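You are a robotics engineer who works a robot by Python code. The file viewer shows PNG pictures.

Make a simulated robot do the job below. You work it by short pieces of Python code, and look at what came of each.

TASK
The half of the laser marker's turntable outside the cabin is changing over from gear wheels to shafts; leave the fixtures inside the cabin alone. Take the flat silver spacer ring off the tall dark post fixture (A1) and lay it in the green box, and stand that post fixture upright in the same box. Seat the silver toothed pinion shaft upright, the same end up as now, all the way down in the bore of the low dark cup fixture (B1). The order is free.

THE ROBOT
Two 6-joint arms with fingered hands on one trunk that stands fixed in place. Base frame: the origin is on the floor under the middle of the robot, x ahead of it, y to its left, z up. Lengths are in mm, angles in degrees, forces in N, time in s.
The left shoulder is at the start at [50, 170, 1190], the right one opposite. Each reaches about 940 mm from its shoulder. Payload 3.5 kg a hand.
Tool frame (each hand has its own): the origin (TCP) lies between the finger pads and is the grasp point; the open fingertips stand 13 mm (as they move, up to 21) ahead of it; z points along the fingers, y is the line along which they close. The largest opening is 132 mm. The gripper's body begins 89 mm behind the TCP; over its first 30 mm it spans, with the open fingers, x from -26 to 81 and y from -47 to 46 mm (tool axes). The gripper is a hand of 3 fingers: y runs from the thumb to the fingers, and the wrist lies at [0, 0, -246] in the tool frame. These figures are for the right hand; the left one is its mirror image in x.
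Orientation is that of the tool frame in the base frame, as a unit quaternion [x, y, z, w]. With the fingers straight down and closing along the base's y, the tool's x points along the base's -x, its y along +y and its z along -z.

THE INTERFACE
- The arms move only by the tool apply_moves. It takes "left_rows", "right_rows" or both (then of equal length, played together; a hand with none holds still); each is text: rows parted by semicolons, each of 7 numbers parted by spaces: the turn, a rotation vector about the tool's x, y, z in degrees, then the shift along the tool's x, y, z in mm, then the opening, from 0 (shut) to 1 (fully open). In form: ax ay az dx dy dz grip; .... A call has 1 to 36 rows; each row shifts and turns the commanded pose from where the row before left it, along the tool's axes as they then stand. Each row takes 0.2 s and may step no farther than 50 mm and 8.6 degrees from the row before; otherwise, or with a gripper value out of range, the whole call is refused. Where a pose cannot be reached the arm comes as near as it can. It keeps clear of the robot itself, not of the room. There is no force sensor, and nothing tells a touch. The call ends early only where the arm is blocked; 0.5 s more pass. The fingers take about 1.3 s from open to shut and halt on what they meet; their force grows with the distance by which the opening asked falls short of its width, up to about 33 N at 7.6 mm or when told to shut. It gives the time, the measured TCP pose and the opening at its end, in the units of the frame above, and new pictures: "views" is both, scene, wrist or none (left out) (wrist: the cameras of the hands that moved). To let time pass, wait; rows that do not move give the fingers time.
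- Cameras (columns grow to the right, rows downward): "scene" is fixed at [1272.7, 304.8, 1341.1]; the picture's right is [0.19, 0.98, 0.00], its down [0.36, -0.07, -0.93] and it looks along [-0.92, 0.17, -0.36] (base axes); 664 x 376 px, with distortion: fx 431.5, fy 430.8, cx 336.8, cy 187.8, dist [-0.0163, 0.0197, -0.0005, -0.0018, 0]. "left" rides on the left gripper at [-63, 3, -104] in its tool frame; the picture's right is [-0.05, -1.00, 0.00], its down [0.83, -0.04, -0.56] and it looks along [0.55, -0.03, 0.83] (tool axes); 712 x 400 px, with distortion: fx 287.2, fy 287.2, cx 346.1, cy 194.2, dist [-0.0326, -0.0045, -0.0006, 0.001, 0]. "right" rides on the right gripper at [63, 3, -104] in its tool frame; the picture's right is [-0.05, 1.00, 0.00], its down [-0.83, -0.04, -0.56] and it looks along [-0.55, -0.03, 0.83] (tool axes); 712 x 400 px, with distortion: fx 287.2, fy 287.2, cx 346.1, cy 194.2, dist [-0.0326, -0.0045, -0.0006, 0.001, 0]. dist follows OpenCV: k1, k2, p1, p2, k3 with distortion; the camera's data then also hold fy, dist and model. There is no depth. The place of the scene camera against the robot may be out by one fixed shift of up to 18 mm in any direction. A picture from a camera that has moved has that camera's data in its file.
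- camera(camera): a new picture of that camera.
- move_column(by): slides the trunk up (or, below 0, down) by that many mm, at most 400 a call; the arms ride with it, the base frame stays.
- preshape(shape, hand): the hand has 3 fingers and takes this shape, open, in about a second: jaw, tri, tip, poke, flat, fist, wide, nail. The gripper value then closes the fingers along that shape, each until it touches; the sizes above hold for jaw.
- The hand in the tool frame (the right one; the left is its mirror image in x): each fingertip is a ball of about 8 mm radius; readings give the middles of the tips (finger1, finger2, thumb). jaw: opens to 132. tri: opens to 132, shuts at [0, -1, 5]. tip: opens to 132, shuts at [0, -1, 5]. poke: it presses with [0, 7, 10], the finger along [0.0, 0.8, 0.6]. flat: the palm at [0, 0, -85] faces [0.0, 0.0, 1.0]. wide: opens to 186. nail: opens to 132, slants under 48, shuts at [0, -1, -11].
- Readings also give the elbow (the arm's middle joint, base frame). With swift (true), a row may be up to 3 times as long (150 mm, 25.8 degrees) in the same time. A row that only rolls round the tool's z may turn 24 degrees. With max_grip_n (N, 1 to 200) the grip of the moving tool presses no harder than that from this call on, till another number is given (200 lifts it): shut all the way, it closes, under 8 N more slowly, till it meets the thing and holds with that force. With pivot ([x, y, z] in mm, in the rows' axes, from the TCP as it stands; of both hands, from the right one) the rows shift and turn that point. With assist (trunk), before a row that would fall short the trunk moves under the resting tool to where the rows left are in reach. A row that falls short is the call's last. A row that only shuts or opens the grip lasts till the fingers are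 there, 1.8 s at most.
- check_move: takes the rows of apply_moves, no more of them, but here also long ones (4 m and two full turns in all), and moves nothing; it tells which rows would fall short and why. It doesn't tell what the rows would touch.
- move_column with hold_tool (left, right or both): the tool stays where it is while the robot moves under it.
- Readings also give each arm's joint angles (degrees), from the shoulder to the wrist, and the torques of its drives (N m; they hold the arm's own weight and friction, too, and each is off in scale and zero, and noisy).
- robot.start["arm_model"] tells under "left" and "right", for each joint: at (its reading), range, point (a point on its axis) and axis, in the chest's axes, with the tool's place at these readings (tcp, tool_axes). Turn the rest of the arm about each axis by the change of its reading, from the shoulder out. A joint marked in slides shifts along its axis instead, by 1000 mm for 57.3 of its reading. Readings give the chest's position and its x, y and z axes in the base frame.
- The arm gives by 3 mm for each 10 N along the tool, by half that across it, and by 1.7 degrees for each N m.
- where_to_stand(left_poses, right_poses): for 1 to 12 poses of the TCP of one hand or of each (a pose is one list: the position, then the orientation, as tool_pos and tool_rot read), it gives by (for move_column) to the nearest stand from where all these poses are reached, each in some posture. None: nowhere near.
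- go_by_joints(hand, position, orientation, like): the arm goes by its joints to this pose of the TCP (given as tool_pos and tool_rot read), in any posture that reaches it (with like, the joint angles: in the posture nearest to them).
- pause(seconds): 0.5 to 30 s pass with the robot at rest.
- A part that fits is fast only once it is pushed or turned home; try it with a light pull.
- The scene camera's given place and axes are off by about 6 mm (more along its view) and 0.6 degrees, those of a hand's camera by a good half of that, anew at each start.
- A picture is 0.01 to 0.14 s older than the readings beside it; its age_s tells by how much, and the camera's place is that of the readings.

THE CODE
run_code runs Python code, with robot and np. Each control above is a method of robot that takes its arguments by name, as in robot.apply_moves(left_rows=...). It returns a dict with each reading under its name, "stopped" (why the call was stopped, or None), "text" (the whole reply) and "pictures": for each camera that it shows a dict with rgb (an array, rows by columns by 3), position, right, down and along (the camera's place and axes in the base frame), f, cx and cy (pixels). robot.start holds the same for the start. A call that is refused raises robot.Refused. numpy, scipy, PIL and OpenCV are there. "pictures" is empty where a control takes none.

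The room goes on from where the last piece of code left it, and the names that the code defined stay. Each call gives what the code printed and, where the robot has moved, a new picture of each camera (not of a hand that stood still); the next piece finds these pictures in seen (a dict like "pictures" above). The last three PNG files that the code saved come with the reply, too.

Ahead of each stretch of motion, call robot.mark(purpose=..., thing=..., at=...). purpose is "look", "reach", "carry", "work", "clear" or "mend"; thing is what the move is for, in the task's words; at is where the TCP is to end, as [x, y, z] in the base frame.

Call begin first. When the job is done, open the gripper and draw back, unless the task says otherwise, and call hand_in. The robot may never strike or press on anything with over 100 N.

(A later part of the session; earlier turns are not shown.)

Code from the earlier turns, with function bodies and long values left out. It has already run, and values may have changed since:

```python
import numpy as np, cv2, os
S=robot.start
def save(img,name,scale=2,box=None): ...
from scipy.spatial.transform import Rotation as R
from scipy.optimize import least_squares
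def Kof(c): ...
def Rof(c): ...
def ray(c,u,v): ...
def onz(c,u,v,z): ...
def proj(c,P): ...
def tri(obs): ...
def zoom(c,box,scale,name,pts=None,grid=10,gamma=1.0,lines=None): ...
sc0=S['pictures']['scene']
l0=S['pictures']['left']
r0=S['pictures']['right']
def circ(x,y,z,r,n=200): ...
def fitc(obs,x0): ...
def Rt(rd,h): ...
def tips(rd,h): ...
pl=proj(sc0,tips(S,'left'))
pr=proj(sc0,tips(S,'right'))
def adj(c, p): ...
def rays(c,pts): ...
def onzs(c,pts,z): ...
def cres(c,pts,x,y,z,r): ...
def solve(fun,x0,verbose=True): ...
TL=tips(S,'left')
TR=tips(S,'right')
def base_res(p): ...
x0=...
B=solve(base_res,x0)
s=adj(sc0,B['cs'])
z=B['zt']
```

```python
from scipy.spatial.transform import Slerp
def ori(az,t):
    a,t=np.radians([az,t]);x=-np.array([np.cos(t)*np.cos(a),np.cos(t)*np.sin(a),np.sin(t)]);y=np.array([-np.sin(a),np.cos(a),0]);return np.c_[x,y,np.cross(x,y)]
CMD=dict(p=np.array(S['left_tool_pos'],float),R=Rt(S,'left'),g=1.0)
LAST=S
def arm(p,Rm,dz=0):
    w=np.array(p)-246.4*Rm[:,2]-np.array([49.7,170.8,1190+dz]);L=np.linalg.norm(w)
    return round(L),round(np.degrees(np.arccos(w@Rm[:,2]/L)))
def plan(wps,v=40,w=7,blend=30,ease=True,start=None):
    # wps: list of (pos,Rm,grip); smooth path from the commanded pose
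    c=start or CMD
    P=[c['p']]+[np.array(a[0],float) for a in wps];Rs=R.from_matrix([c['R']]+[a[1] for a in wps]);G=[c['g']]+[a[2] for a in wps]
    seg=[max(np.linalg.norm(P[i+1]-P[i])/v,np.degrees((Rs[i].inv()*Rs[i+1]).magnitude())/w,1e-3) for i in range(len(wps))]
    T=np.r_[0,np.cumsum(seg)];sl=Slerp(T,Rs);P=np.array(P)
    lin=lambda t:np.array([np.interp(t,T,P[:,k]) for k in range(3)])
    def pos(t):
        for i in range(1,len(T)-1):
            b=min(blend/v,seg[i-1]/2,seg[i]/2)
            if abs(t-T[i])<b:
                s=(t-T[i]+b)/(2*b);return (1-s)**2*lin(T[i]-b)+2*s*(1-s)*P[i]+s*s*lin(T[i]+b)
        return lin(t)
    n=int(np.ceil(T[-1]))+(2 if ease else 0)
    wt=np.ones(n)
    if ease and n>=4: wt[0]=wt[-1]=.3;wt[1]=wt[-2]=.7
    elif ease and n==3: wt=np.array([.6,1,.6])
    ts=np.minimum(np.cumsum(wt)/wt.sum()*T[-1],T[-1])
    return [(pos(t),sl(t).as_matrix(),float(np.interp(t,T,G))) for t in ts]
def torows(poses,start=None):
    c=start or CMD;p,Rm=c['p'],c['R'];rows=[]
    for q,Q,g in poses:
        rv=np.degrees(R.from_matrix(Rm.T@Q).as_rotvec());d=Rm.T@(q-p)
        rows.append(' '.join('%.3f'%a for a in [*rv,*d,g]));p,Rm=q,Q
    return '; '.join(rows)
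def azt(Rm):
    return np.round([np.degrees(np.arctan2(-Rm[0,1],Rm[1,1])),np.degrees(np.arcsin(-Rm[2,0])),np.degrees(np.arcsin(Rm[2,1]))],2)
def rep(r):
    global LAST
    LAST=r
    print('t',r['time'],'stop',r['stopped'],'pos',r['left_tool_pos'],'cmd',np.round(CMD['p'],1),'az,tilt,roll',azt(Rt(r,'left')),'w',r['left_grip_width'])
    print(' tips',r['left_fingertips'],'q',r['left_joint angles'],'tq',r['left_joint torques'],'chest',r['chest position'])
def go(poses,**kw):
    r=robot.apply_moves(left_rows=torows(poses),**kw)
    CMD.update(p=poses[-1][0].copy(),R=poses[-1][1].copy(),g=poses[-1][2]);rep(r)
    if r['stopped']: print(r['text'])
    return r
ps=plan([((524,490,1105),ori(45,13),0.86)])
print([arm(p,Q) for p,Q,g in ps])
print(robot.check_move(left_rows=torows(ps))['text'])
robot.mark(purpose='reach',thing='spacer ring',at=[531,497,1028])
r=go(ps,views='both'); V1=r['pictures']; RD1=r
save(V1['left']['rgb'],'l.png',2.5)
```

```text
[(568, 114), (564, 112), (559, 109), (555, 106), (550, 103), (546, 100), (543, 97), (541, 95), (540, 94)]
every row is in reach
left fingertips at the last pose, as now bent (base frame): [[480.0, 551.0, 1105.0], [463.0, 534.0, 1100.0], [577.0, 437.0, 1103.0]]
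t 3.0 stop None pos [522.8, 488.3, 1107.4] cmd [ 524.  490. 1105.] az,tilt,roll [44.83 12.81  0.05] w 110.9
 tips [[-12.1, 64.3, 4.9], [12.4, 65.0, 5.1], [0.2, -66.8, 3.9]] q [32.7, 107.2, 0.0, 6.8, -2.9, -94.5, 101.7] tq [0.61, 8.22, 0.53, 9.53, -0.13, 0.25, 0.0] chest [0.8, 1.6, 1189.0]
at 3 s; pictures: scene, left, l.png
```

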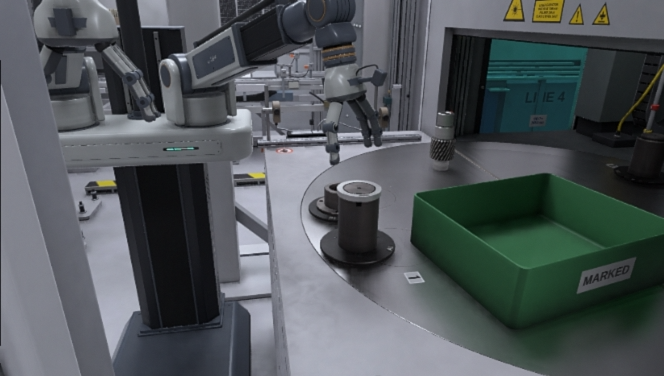

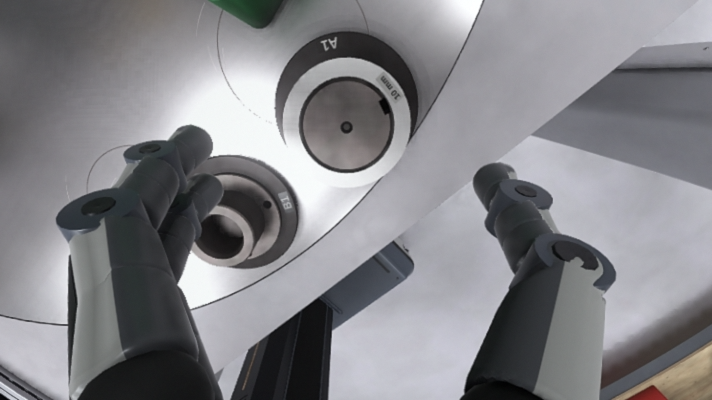

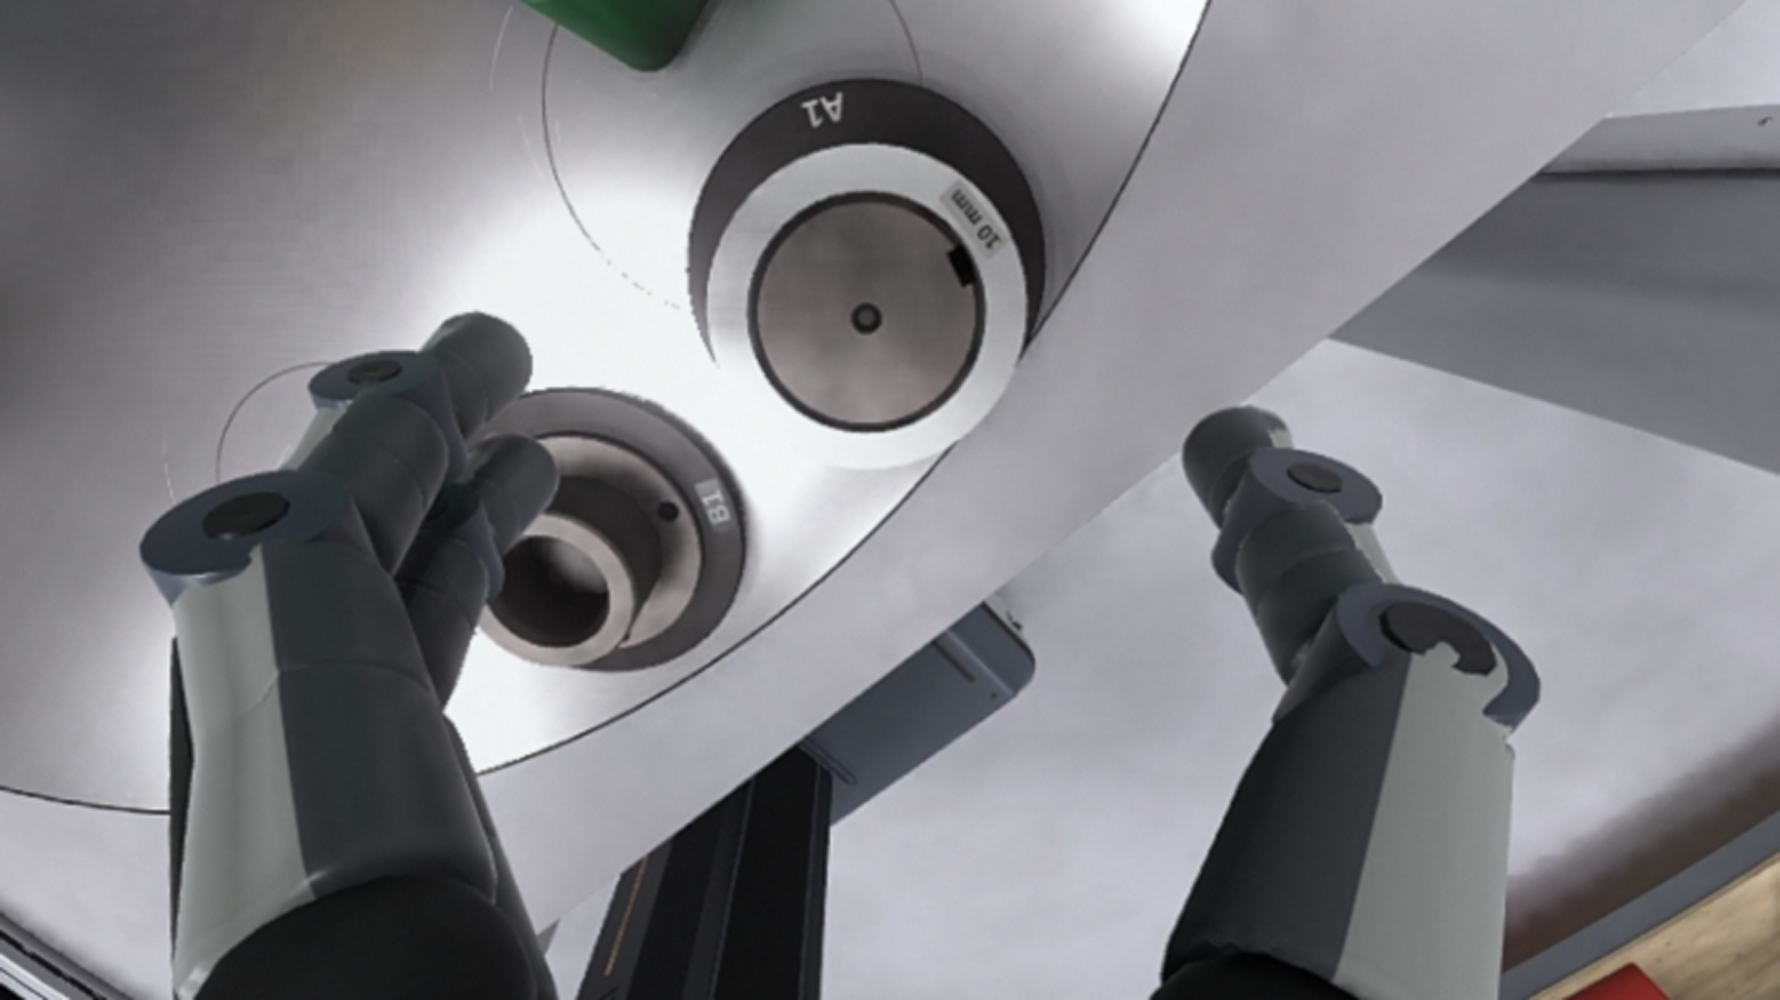

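```python
from scipy.ndimage import map_coordinates, gaussian_filter
def edges(c,x,y,z,r,pol,rng=2.5,angs=None,thr=12,n=72):
    g=gaussian_filter(c['rgb'].astype(float).mean(2),0.5);H,W=g.shape;out=[]
    for t in (np.radians(angs) if angs is not None else np.linspace(0,2*np.pi,n,endpoint=False)):
        q=proj(c,[[x+r*np.cos(t+d),y+r*np.sin(t+d),z] for d in(-.01,0,.01)]+[[x+(r+1)*np.cos(t),y+(r+1)*np.sin(t),z]])
        tg=q[2]-q[0];nn=np.array([-tg[1],tg[0]]);nn/=np.linalg.norm(nn)
        if nn@(q[3]-q[1])<0: nn=-nn
        s=np.arange(-rng-.5,rng+.51,.1);pp=q[1]+s[:,None]*nn
        if pp.min()<1 or pp[:,0].max()>W-2 or pp[:,1].max()>H-2: continue
        v=map_coordinates(g,[pp[:,1],pp[:,0]],order=3,prefilter=True) if False else map_coordinates(g,[pp[:,1],pp[:,0]],order=1)
        d=pol*(v[10:]-v[:-10]);i=np.argmax(d)
        if d[i]<thr or i in(0,len(d)-1): continue
        w=np.clip(d-0.7*d[i],0,None)*(abs(np.arange(len(d))-i)<12);out.append(q[1]+nn*(w@s[5:-5]/w.sum()))
    return np.array(out)
def inl(c,pts,x,y,z,r,tol=.5):
    for k in range(3):
        s=least_squares(lambda p:cres(c,pts,p[0],p[1],z,p[2]),[x,y,r],loss='cauchy',f_scale=.3);x,y,r=s.x
    ok=abs(s.fun)<tol;print('  fit',np.round(s.x,2),'z',z,ok.sum(),'/',len(pts),'rms',np.round(s.fun[ok].std(),2));return pts[ok]
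l1=V1['left']
a0=adj(l0,B['cl']);a1=adj(l1,B['cl'])
px,py=B['post'];cx,cy=B['cup']
E={}
for nm,c,a in(('l0',l0,a0),('l1',l1,a1)):
    print(nm)
    for key,(x,y,z,r,pol) in dict(ringo=(px,py,1028.4,42.7,-1),ringi=(px,py,1028.4,31.2,1),pbase=(px,py,909,74.9,1),cbase=(cx,cy,909,74.7,1),bore=(cx,cy,959.3,26.5,1),ctop=(cx,cy,959.3,36.5,-1)).items():
        e=edges(a,x,y,z,r,pol,rng=3,thr=25)
        print(key,end='');E[nm,key]=inl(a,e,x,y,z,r)
zoom(l1,(180,20,430,280),5,'a.png',pts=np.vstack([v for k,v in E.items() if k[0]=='l1']))
zoom(l0,(265,0,435,200),5,'b.png',pts=np.vstack([v for k,v in E.items() if k[0]=='l0']))
zoom(V1['scene'],(310,100,400,210),9,'c.png',pts=proj(adj(sc0,B['cs']),tips(RD1,'left')))
```

```text
l0
ringo  fit [530.8  496.96  42.44] z 1028.4 28 / 28 rms 0.09
ringi  fit [530.64 496.91  31.37] z 1028.4 26 / 26 rms 0.1
pbase  fit [531.79 496.92  75.5 ] z 909 32 / 32 rms 0.09
cbase  fit [351.42 496.03  75.09] z 909 64 / 72 rms 0.22
bore  fit [350.6  496.21  26.71] z 959.3 65 / 66 rms 0.17
ctop  fit [350.45 496.06  36.27] z 959.3 60 / 68 rms 0.16
l1
ringo  fit [531.31 496.24  42.51] z 1028.4 44 / 45 rms 0.14
ringi  fit [531.21 496.24  31.68] z 1028.4 72 / 72 rms 0.12
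pbase  fit [531.8  496.33  75.62] z 909 38 / 39 rms 0.16
cbase  fit [351.09 495.79  75.54] z 909 27 / 37 rms 0.21
bore  fit [350.27 495.58  26.65] z 959.3 45 / 47 rms 0.1
ctop  fit [350.24 495.76  36.45] z 959.3 33 / 34 rms 0.15
at 3 s; pictures: a.png, b.png, c.png
```

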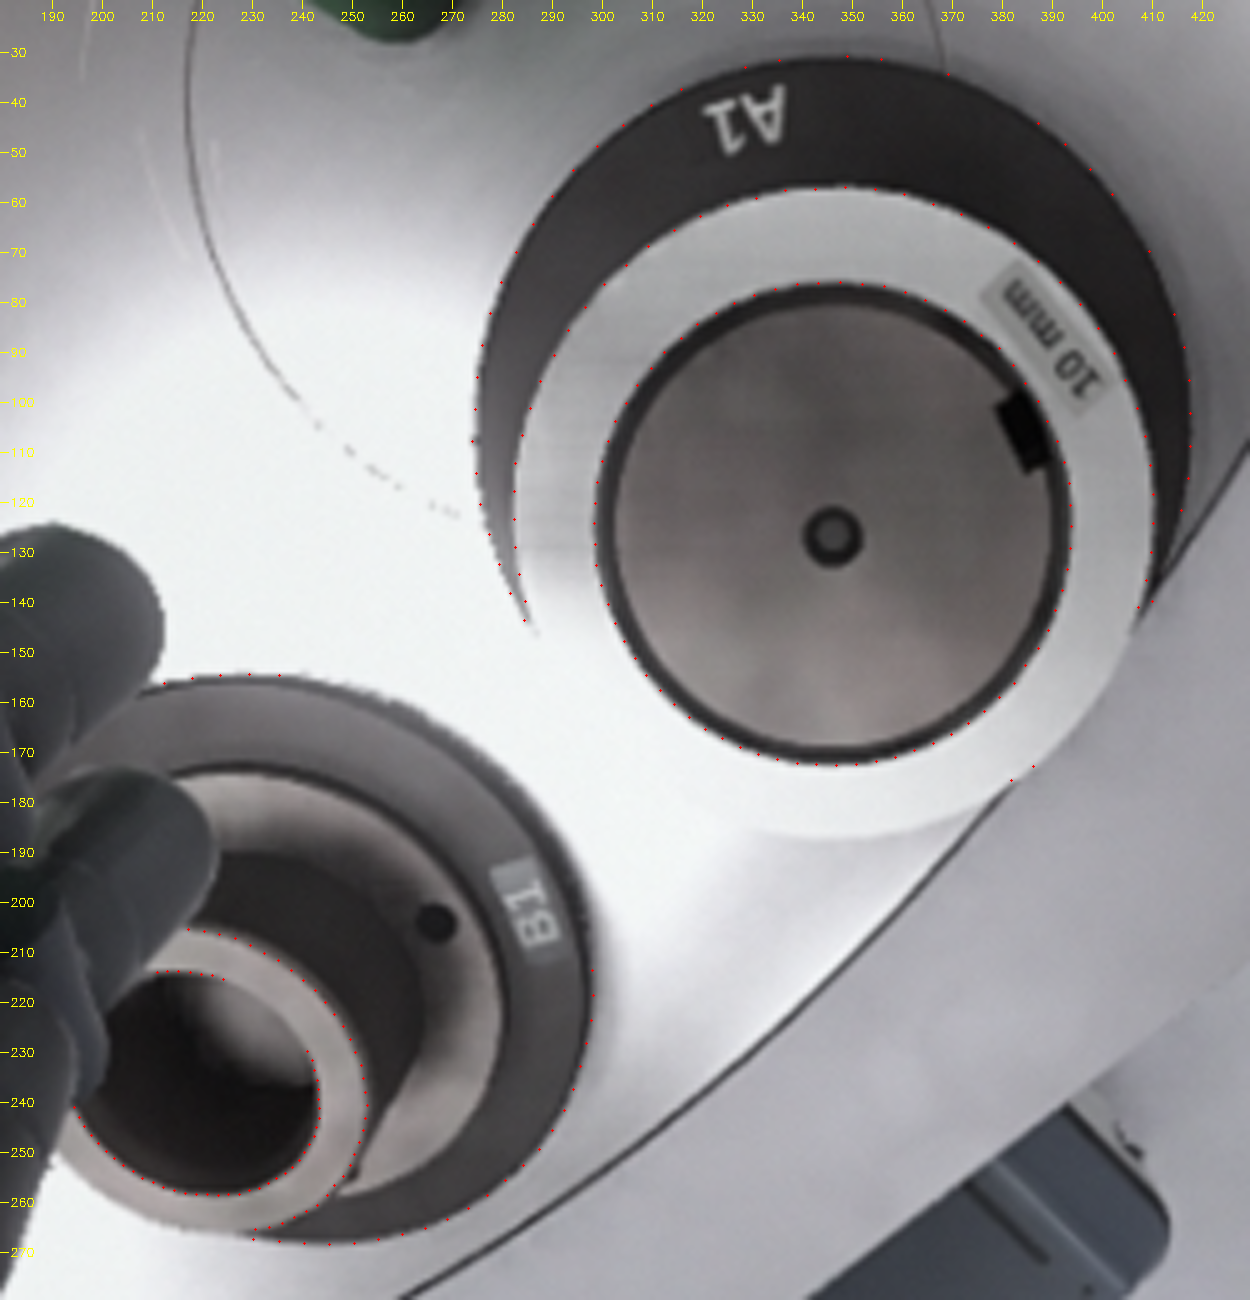

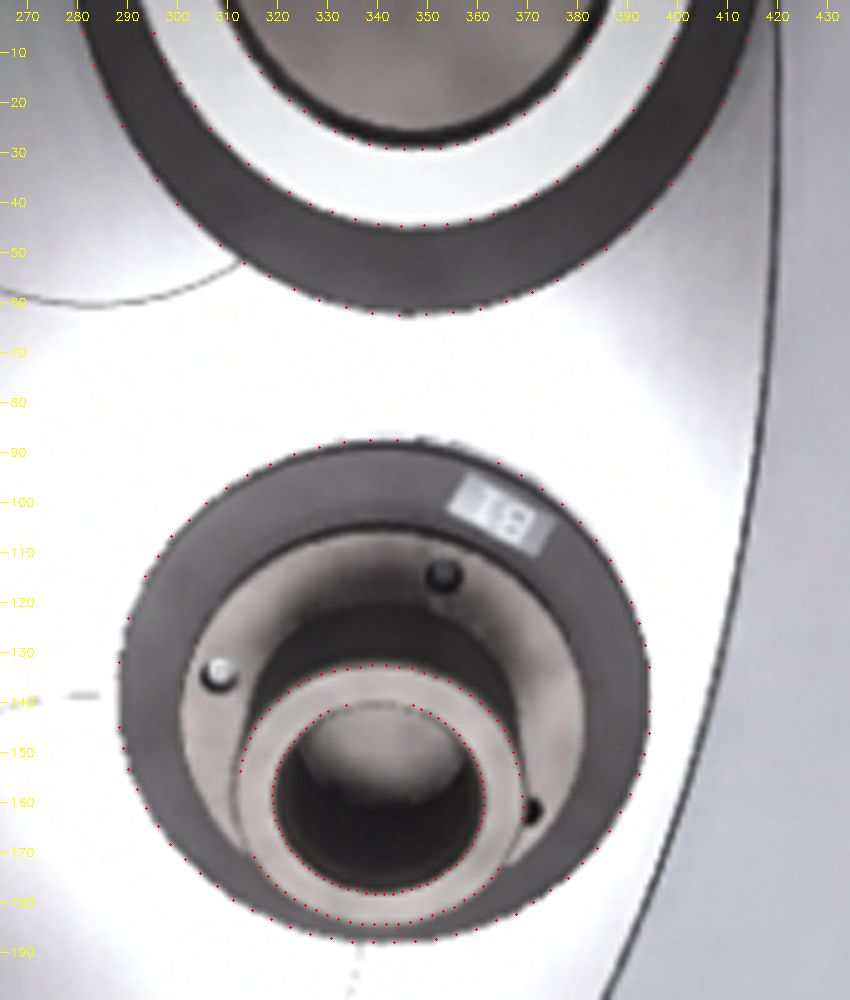

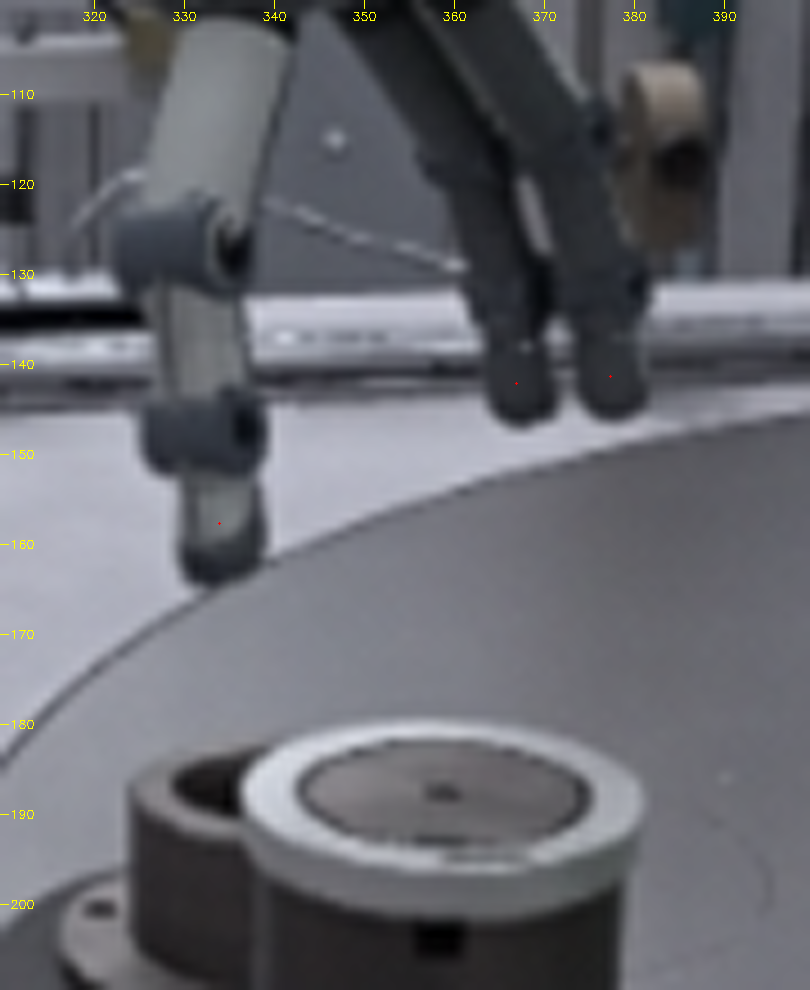

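```python
def off(): return CMD['p']-np.array(LAST['left_tool_pos'])
Q=ori(45,13)
tgt=np.array([531.2,496.4,1024.5])-4.5*Q[:,2]
print(tgt)
ps=plan([(tgt+off()*0.7+[0,0,25],Q,0.82),(tgt+off()*0.7,Q,0.80)],v=25)
r=go(ps,views='both'); V2=r['pictures']; RD2=r
print(tips(r,'left'))
save(V2['left']['rgb'],'l.png',2)
zoom(V2['scene'],(310,140,400,230),9,'c.png',pts=proj(adj(sc0,B['cs']),tips(r,'left')),gamma=.7)
```

```text
[ 530.48421013  495.68421013 1028.88466529]
t 4.6 stop None pos [530.0, 496.3, 1029.7] cmd [ 531.3  496.9 1027.2] az,tilt,roll [44.83 12.81  0.05] w 104.7
 tips [[-11.9, 59.5, 5.1], [11.4, 60.1, 4.7], [0.7, -62.0, 4.4]] q [33.0, 98.8, 0.0, 6.3, -2.9, -86.1, 101.8] tq [1.03, 8.93, 0.29, 4.29, -0.11, 0.28, 0.04] chest [0.8, 1.7, 1189.0]
[[ 497.08283133  547.47758719 1027.4230336 ]
 [ 480.48049687  531.82644655 1022.64660324]
 [ 573.91459237  452.53857694 1025.1948442 ]]
at 5 s; pictures: scene, left, l.png, c.png
```

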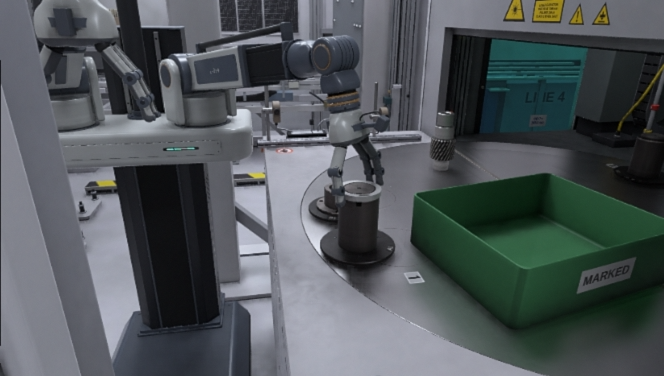

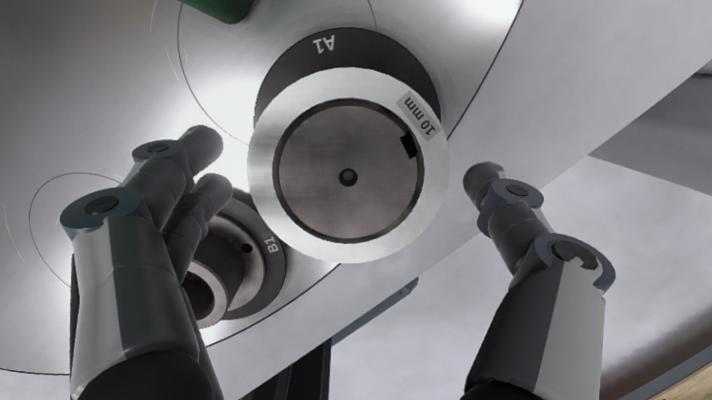

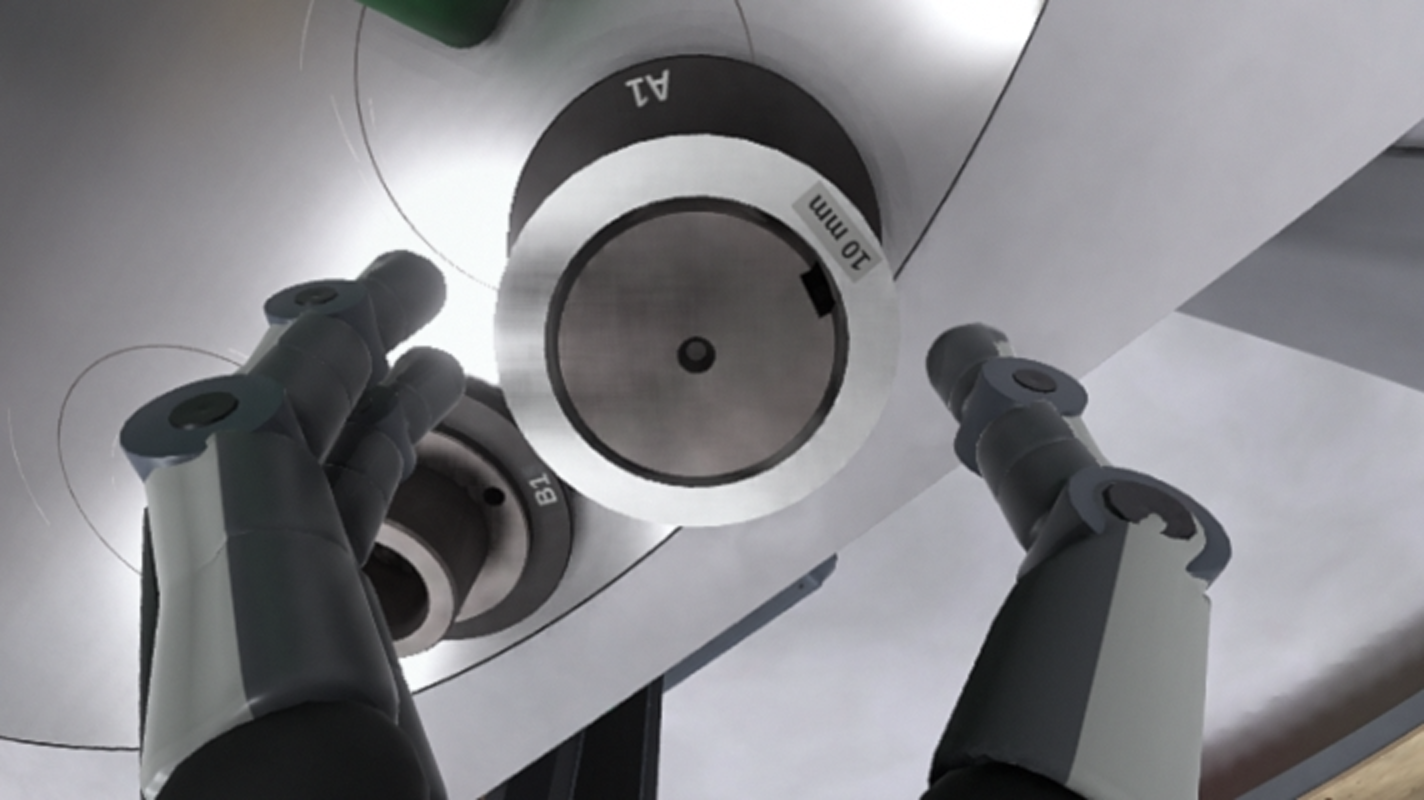

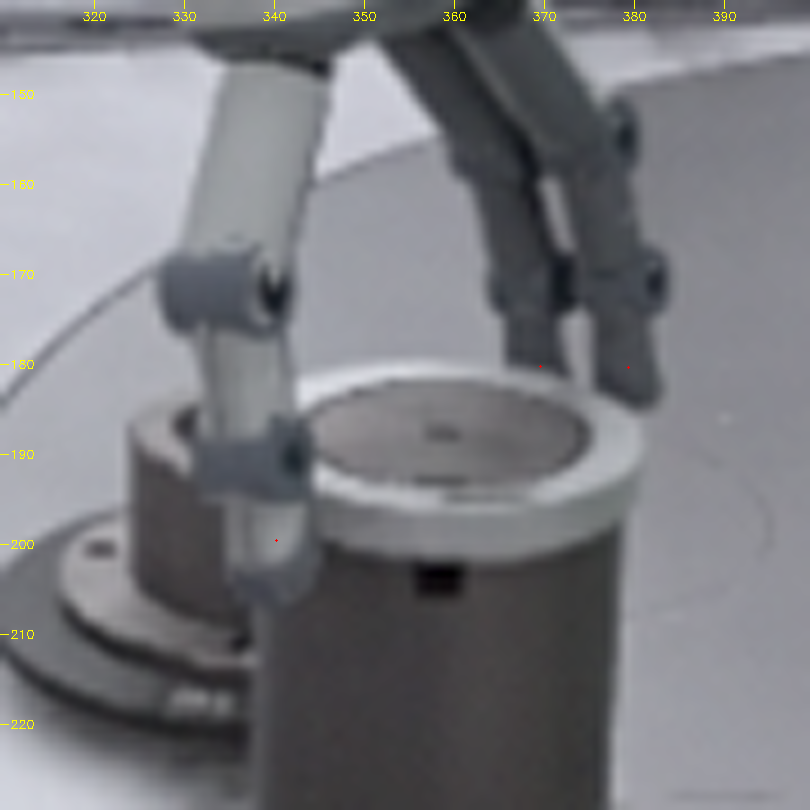

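```python
l2=V2['left'];a2=adj(l2,B['cl'])
for key,(x,y,z,r,pol) in dict(ringo=(531.2,496.4,1028.4,42.5,-1),ringi=(531.2,496.4,1028.4,31.6,1),pbase=(531.8,496.4,909,75.5,1),cbase=(351.2,496,909,75.3,1),bore=(350.4,496,959.3,26.6,1),ctop=(350.4,496,959.3,36.4,-1)).items():
    e=edges(a2,x,y,z,r,pol,rng=4,thr=20)
    print(key,end='');E['l2',key]=inl(a2,e,x,y,z,r)
print('box corner bottom',onz(a2,230,24,896),onz(a1,259,28,896))
robot.mark(purpose='reach',thing='spacer ring',at=[531,496,1029])
r=go([(CMD['p'],CMD['R'],0.0)],max_grip_n=16,views='both'); V3=r['pictures']
print(tips(r,'left'))
save(V3['left']['rgb'],'l.png',2)
zoom(V3['scene'],(310,140,400,230),9,'c.png',gamma=.7)
```

```text
ringo  fit [531.47 495.74  43.2 ] z 1028.4 43 / 43 rms 0.17
ringi  fit [531.43 495.72  32.27] z 1028.4 72 / 72 rms 0.17
pbase  fit [532.25 496.33  76.11] z 909 36 / 38 rms 0.16
cbase  fit [350.47 495.63  75.95] z 909 19 / 27 rms 0.15
bore  fit [349.14 495.04  26.85] z 959.3 29 / 29 rms 0.09
ctop  fit [349.49 494.96  36.26] z 959.3 22 / 22 rms 0.14
box corner bottom [519.66820315 616.59730945 896.        ] [520.78173206 615.0644319  896.        ]
t 6.6 stop None pos [530.1, 496.0, 1030.0] cmd [ 531.3  496.9 1027.2] az,tilt,roll [44.83 12.81  0.05] w 74.9
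 tips [[-11.9, 44.7, 4.8], [11.9, 44.1, 4.9], [0.8, -49.8, 3.6]] q [33.0, 98.8, 0.0, 6.3, -2.8, -86.1, 101.7] tq [0.99, 8.74, 0.41, 5.8, -0.22, 0.42, 0.02] chest [0.8, 1.6, 1188.9]
[[ 507.56976795  536.63414946 1028.0013651 ]
 [ 491.54588372  519.8668115  1022.62535247]
 [ 565.21919333  460.69662982 1026.26445266]]
at 7 s; pictures: scene, left, l.png, c.png
```

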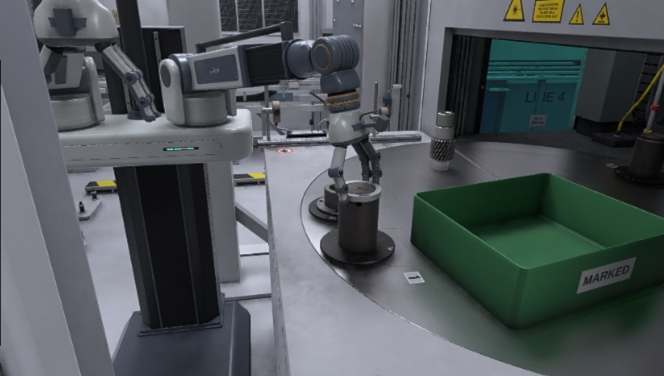

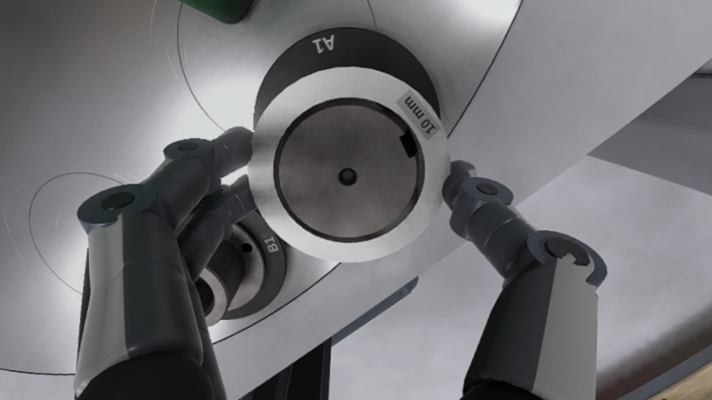

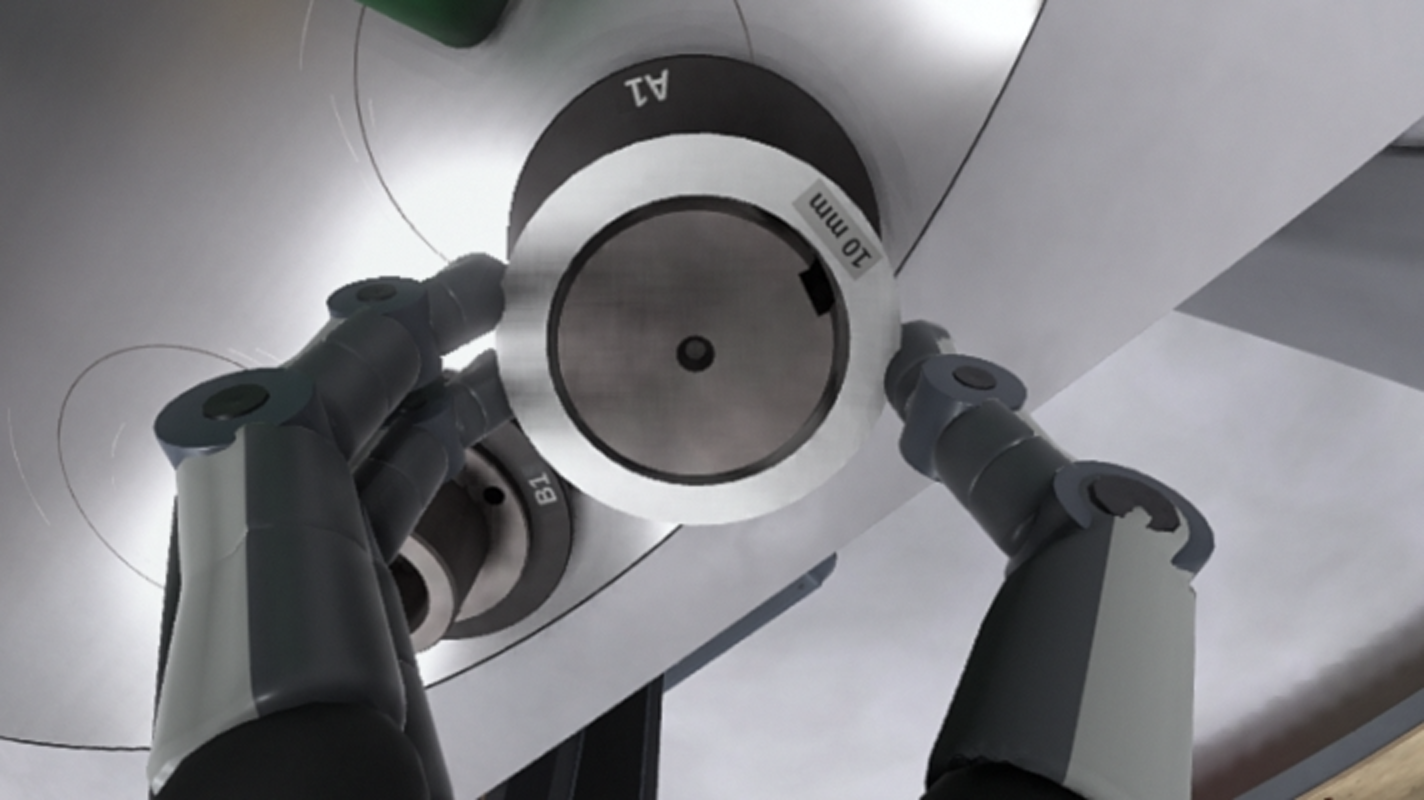

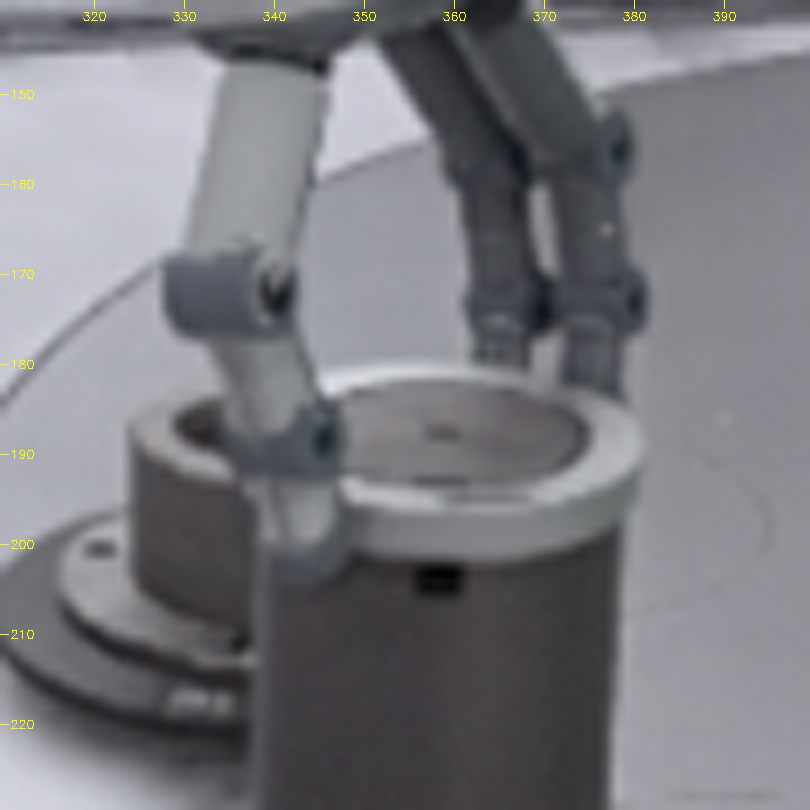

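```python
CAM={'l0':l0,'l1':l1,'l2':l2}
def lcam(p,nm): return adj(adj(CAM[nm],p['cl']),p['n'+nm])
def res2(p):
    o=base_res(p)
    o=o[:6]+[o[7],o[9],o[11]]+o[14:]
    px,py=p['post'];cx,cy=p['cup']
    geo=dict(ringo=(px,py,p['zr'],p['rr']),ringi=(*p['ringc'],p['zr'],p['ri']),pbase=(px,py,p['zb'],p['rb']),cbase=(cx,cy,p['zb2'],p['rb2']),bore=(cx,cy,p['zc'],p['rbore']),ctop=(cx,cy,p['zc'],p['rc']))
    for nm in CAM:
        o.append(p['n'+nm]/[.4,.4,.4,.04,.04,.04]);c=lcam(p,nm)
        for key in geo:
            if (nm,key) in E:
                e=E[nm,key];o.append(cres(c,e,*geo[key])/(.15*np.sqrt(len(e)/4)))
    o.append((p['ringc']-p['post'])/.5)
    s=adj(sc0,p['cs'])
    o.append((proj(s,tips(RD1,'left'))-[(377.4,142),(367.5,142.8),(334,159.3)])/1)
    return o
x0=dict(B);x0.update(ringc=B['post'].copy(),ri=31.5,**{'n'+k:np.zeros(6) for k in CAM})
B2=solve(res2,x0)
s=adj(sc0,B2['cs']);z=B2['zt']
print([np.round(onz(s,u,v,z)) for u,v in [(410,242),(512,330),(539,215),(664,283),(440,167.5)]])
for zz in (z+100,z+105,z+110):
    print(zz,[np.round(onz(s,u,v,zz)) for u,v in [(413,193.5),(524,270),(547,172),(664,218),(664,233)]])
    print('  l0 rim',[np.round(onz(lcam(B2,'l0'),u,v,zz)) for u,v in [(2,45.5),(90,21),(170,1)]])
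print('l0 foot',[np.round(onz(lcam(B2,'l0'),u,v,z)) for u,v in [(2,58),(120,26),(230,1)]])
zoom(l0,(0,0,260,80),6,'a.png',gamma=.7)
```

```text
cs [ 3.35  8.57  6.75 -0.22  0.47 -0.49] +- [3.3 2.2 2.5 0.2 0.2 0.2]
cl [-0.47 -1.23  0.32 -0.32 -0.35 -0.03] +- [0.8 0.8 1.2 0.  0.1 0.2]
cr [ 0.4  -0.28 -0.77  0.08 -0.    0.01] +- [1.8 1.8 2.5 0.2 0.2 0.2]
post [530.85 497.88] +- [0.8 0.7]
cup [351.78 497.78] +- [1.  0.9]
zr 1030.13 +- 1.2
rr 42.02 +- 0.2
zb 911.84 +- 1.4
rb 74.66 +- 0.3
zb2 911.67 +- 1.4
rb2 74.83 +- 0.3
zc 962.22 +- 1.3
rc 35.98 +- 0.2
rbore 26.47 +- 0.1
sign [-152.35  406.71  906.2 ] +- [12.1  2.7  6.2]
lab [645.89 576.82] +- [2.3 1.6]
zt 895.61 +- 2.0
tt [ 395.85 1002.68  600.03] +- [2.8 4.2 4. ]
ringc [530.85 497.91] +- [0.8 0.7]
ri 31.32 +- 0.1
nl0 [ 0.21 -0.15 -0.6  -0.03  0.01  0.  ] +- [0.4 0.4 0.4 0.  0.  0. ]
nl1 [ 0.11 -0.12 -0.12  0.04 -0.01 -0.02] +- [0.3 0.3 0.3 0.  0.  0. ]
nl2 [-0.43  0.21  0.98 -0.01 -0.02  0.02] +- [0.3 0.3 0.4 0.  0.  0. ]
[0.85, 0.82, 0.2, 0.66, 0.89, 0.77, 0.25, 0.47, 1.58, 0.06, 0.09, 0.2, 0.18, 0.59, 0.41, 0.44, 0.75, 0.38, 0.38, 0.28, 0.48, 0.31, 0.33, 0.5, 0.32, 0.24, 0.41, 0.63, 0.26, 0.37, 1.14, 0.35, 0.28, 0.35, 0.53, 0.27, 0.48, 0.05, 0.48]
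[array([519., 615., 896.]), array([808., 673., 896.]), array([445., 969., 896.]), array([ 743., 1013.,  896.]), array([ 72., 876., 896.])]
995.6110441193438 [array([495., 622., 996.]), array([800., 679., 996.]), array([420., 987., 996.]), array([ 686., 1039.,  996.]), array([737., 985., 996.])]
  l0 rim [array([478., 830., 996.]), array([498., 727., 996.]), array([513., 649., 996.])]
1000.6110441193438 [array([ 507.,  617., 1001.]), array([ 807.,  673., 1001.]), array([ 433.,  976., 1001.]), array([ 694., 1028., 1001.]), array([ 745.,  975., 1001.])]
  l0 rim [array([ 479.,  824., 1001.]), array([ 498.,  723., 1001.]), array([ 514.,  646., 1001.])]
1005.6110441193438 [array([ 519.,  613., 1006.]), array([ 814.,  668., 1006.]), array([ 445.,  966., 1006.]), array([ 703., 1017., 1006.]), array([ 753.,  965., 1006.])]
  l0 rim [array([ 479.,  818., 1006.]), array([ 498.,  719., 1006.]), array([ 514.,  644., 1006.])]
l0 foot [array([449., 954., 896.]), array([486., 771., 896.]), array([514., 632., 896.])]
at 7 s; pictures: a.png
```

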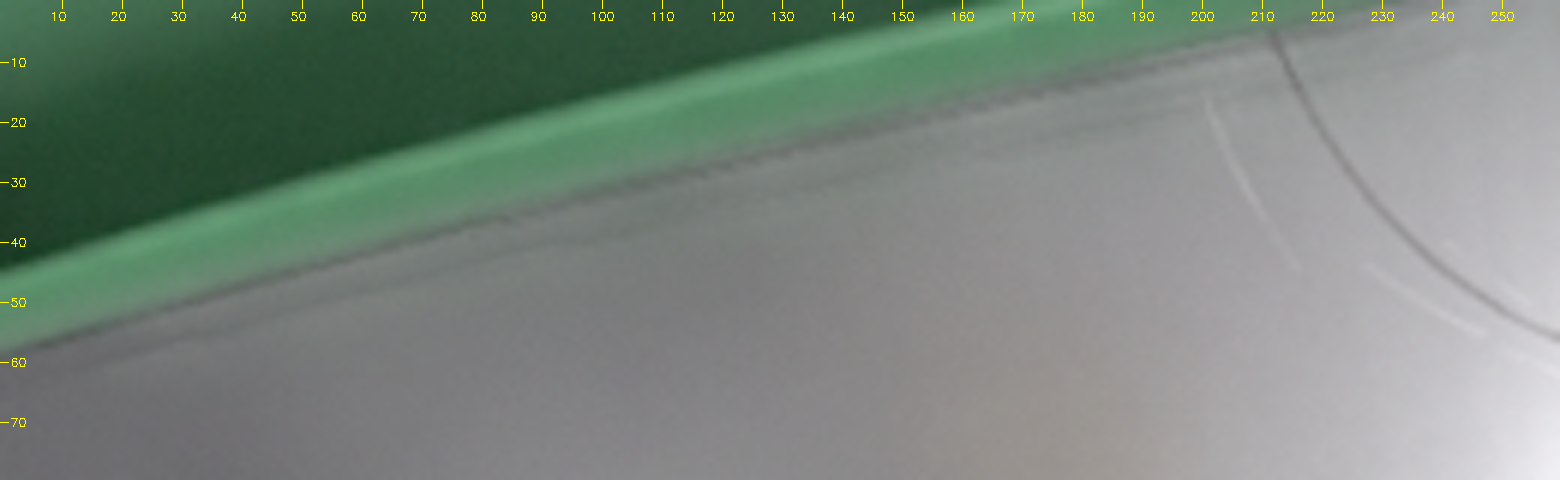

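```python
p0=CMD['p'].copy();Q0=CMD['R'].copy()
ps=plan([(p0+[0,0,20],Q0,0)],v=9,ease=True)[:-1]
st=dict(p=ps[-1][0],R=ps[-1][1],g=0)
ps=[(p0+[0,0,h],Q0,0.) for h in(3,9,18,30)]
st=dict(p=ps[-1][0],R=Q0,g=0.)
ps+=plan([(p0+[3,12,45],Q0,0.),((584,711,1066),ori(50,17),0.)],v=38,start=st,blend=20)
print([arm(p,Q) for p,Q,g in ps]); print(arm((586,713,915),ori(50,17)))
print(robot.check_move(left_rows=torows(ps+[(np.array([586,713,915.]),ori(50,17),0.)]))['text'])
robot.mark(purpose='carry',thing='spacer ring',at=[586,713,918])
r=go(ps,views='both'); V4=r['pictures'];RD4=r
save(V4['left']['rgb'],'l.png',2.5)
save(V4['scene']['rgb'],'s.png',2.5)
```

```text
[(533, 86), (534, 87), (536, 88), (538, 89), (545, 90), (562, 89), (587, 88), (614, 86), (641, 85), (669, 84), (688, 83), (697, 82)]
(692, 70)
every row is in reach
left fingertips at the last pose, as now bent (base frame): [[559.0, 752.0, 916.0], [545.0, 733.0, 909.0], [624.0, 682.0, 914.0]]
t 9.7 stop None pos [582.6, 711.0, 1069.4] cmd [ 584.  711. 1066.] az,tilt,roll [ 5.001e+01  1.699e+01 -5.000e-02] w 74.4
 tips [[-12.3, 43.7, 5.7], [11.9, 44.1, 4.9], [0.8, -49.8, 3.6]] q [44.9, 99.6, 0.0, 15.8, -1.5, -82.6, 95.0] tq [0.54, 11.92, 0.38, 5.31, -0.21, 0.62, 0.07] chest [1.0, 2.1, 1188.9]
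at 10 s; pictures: scene, left, l.png, s.png
```

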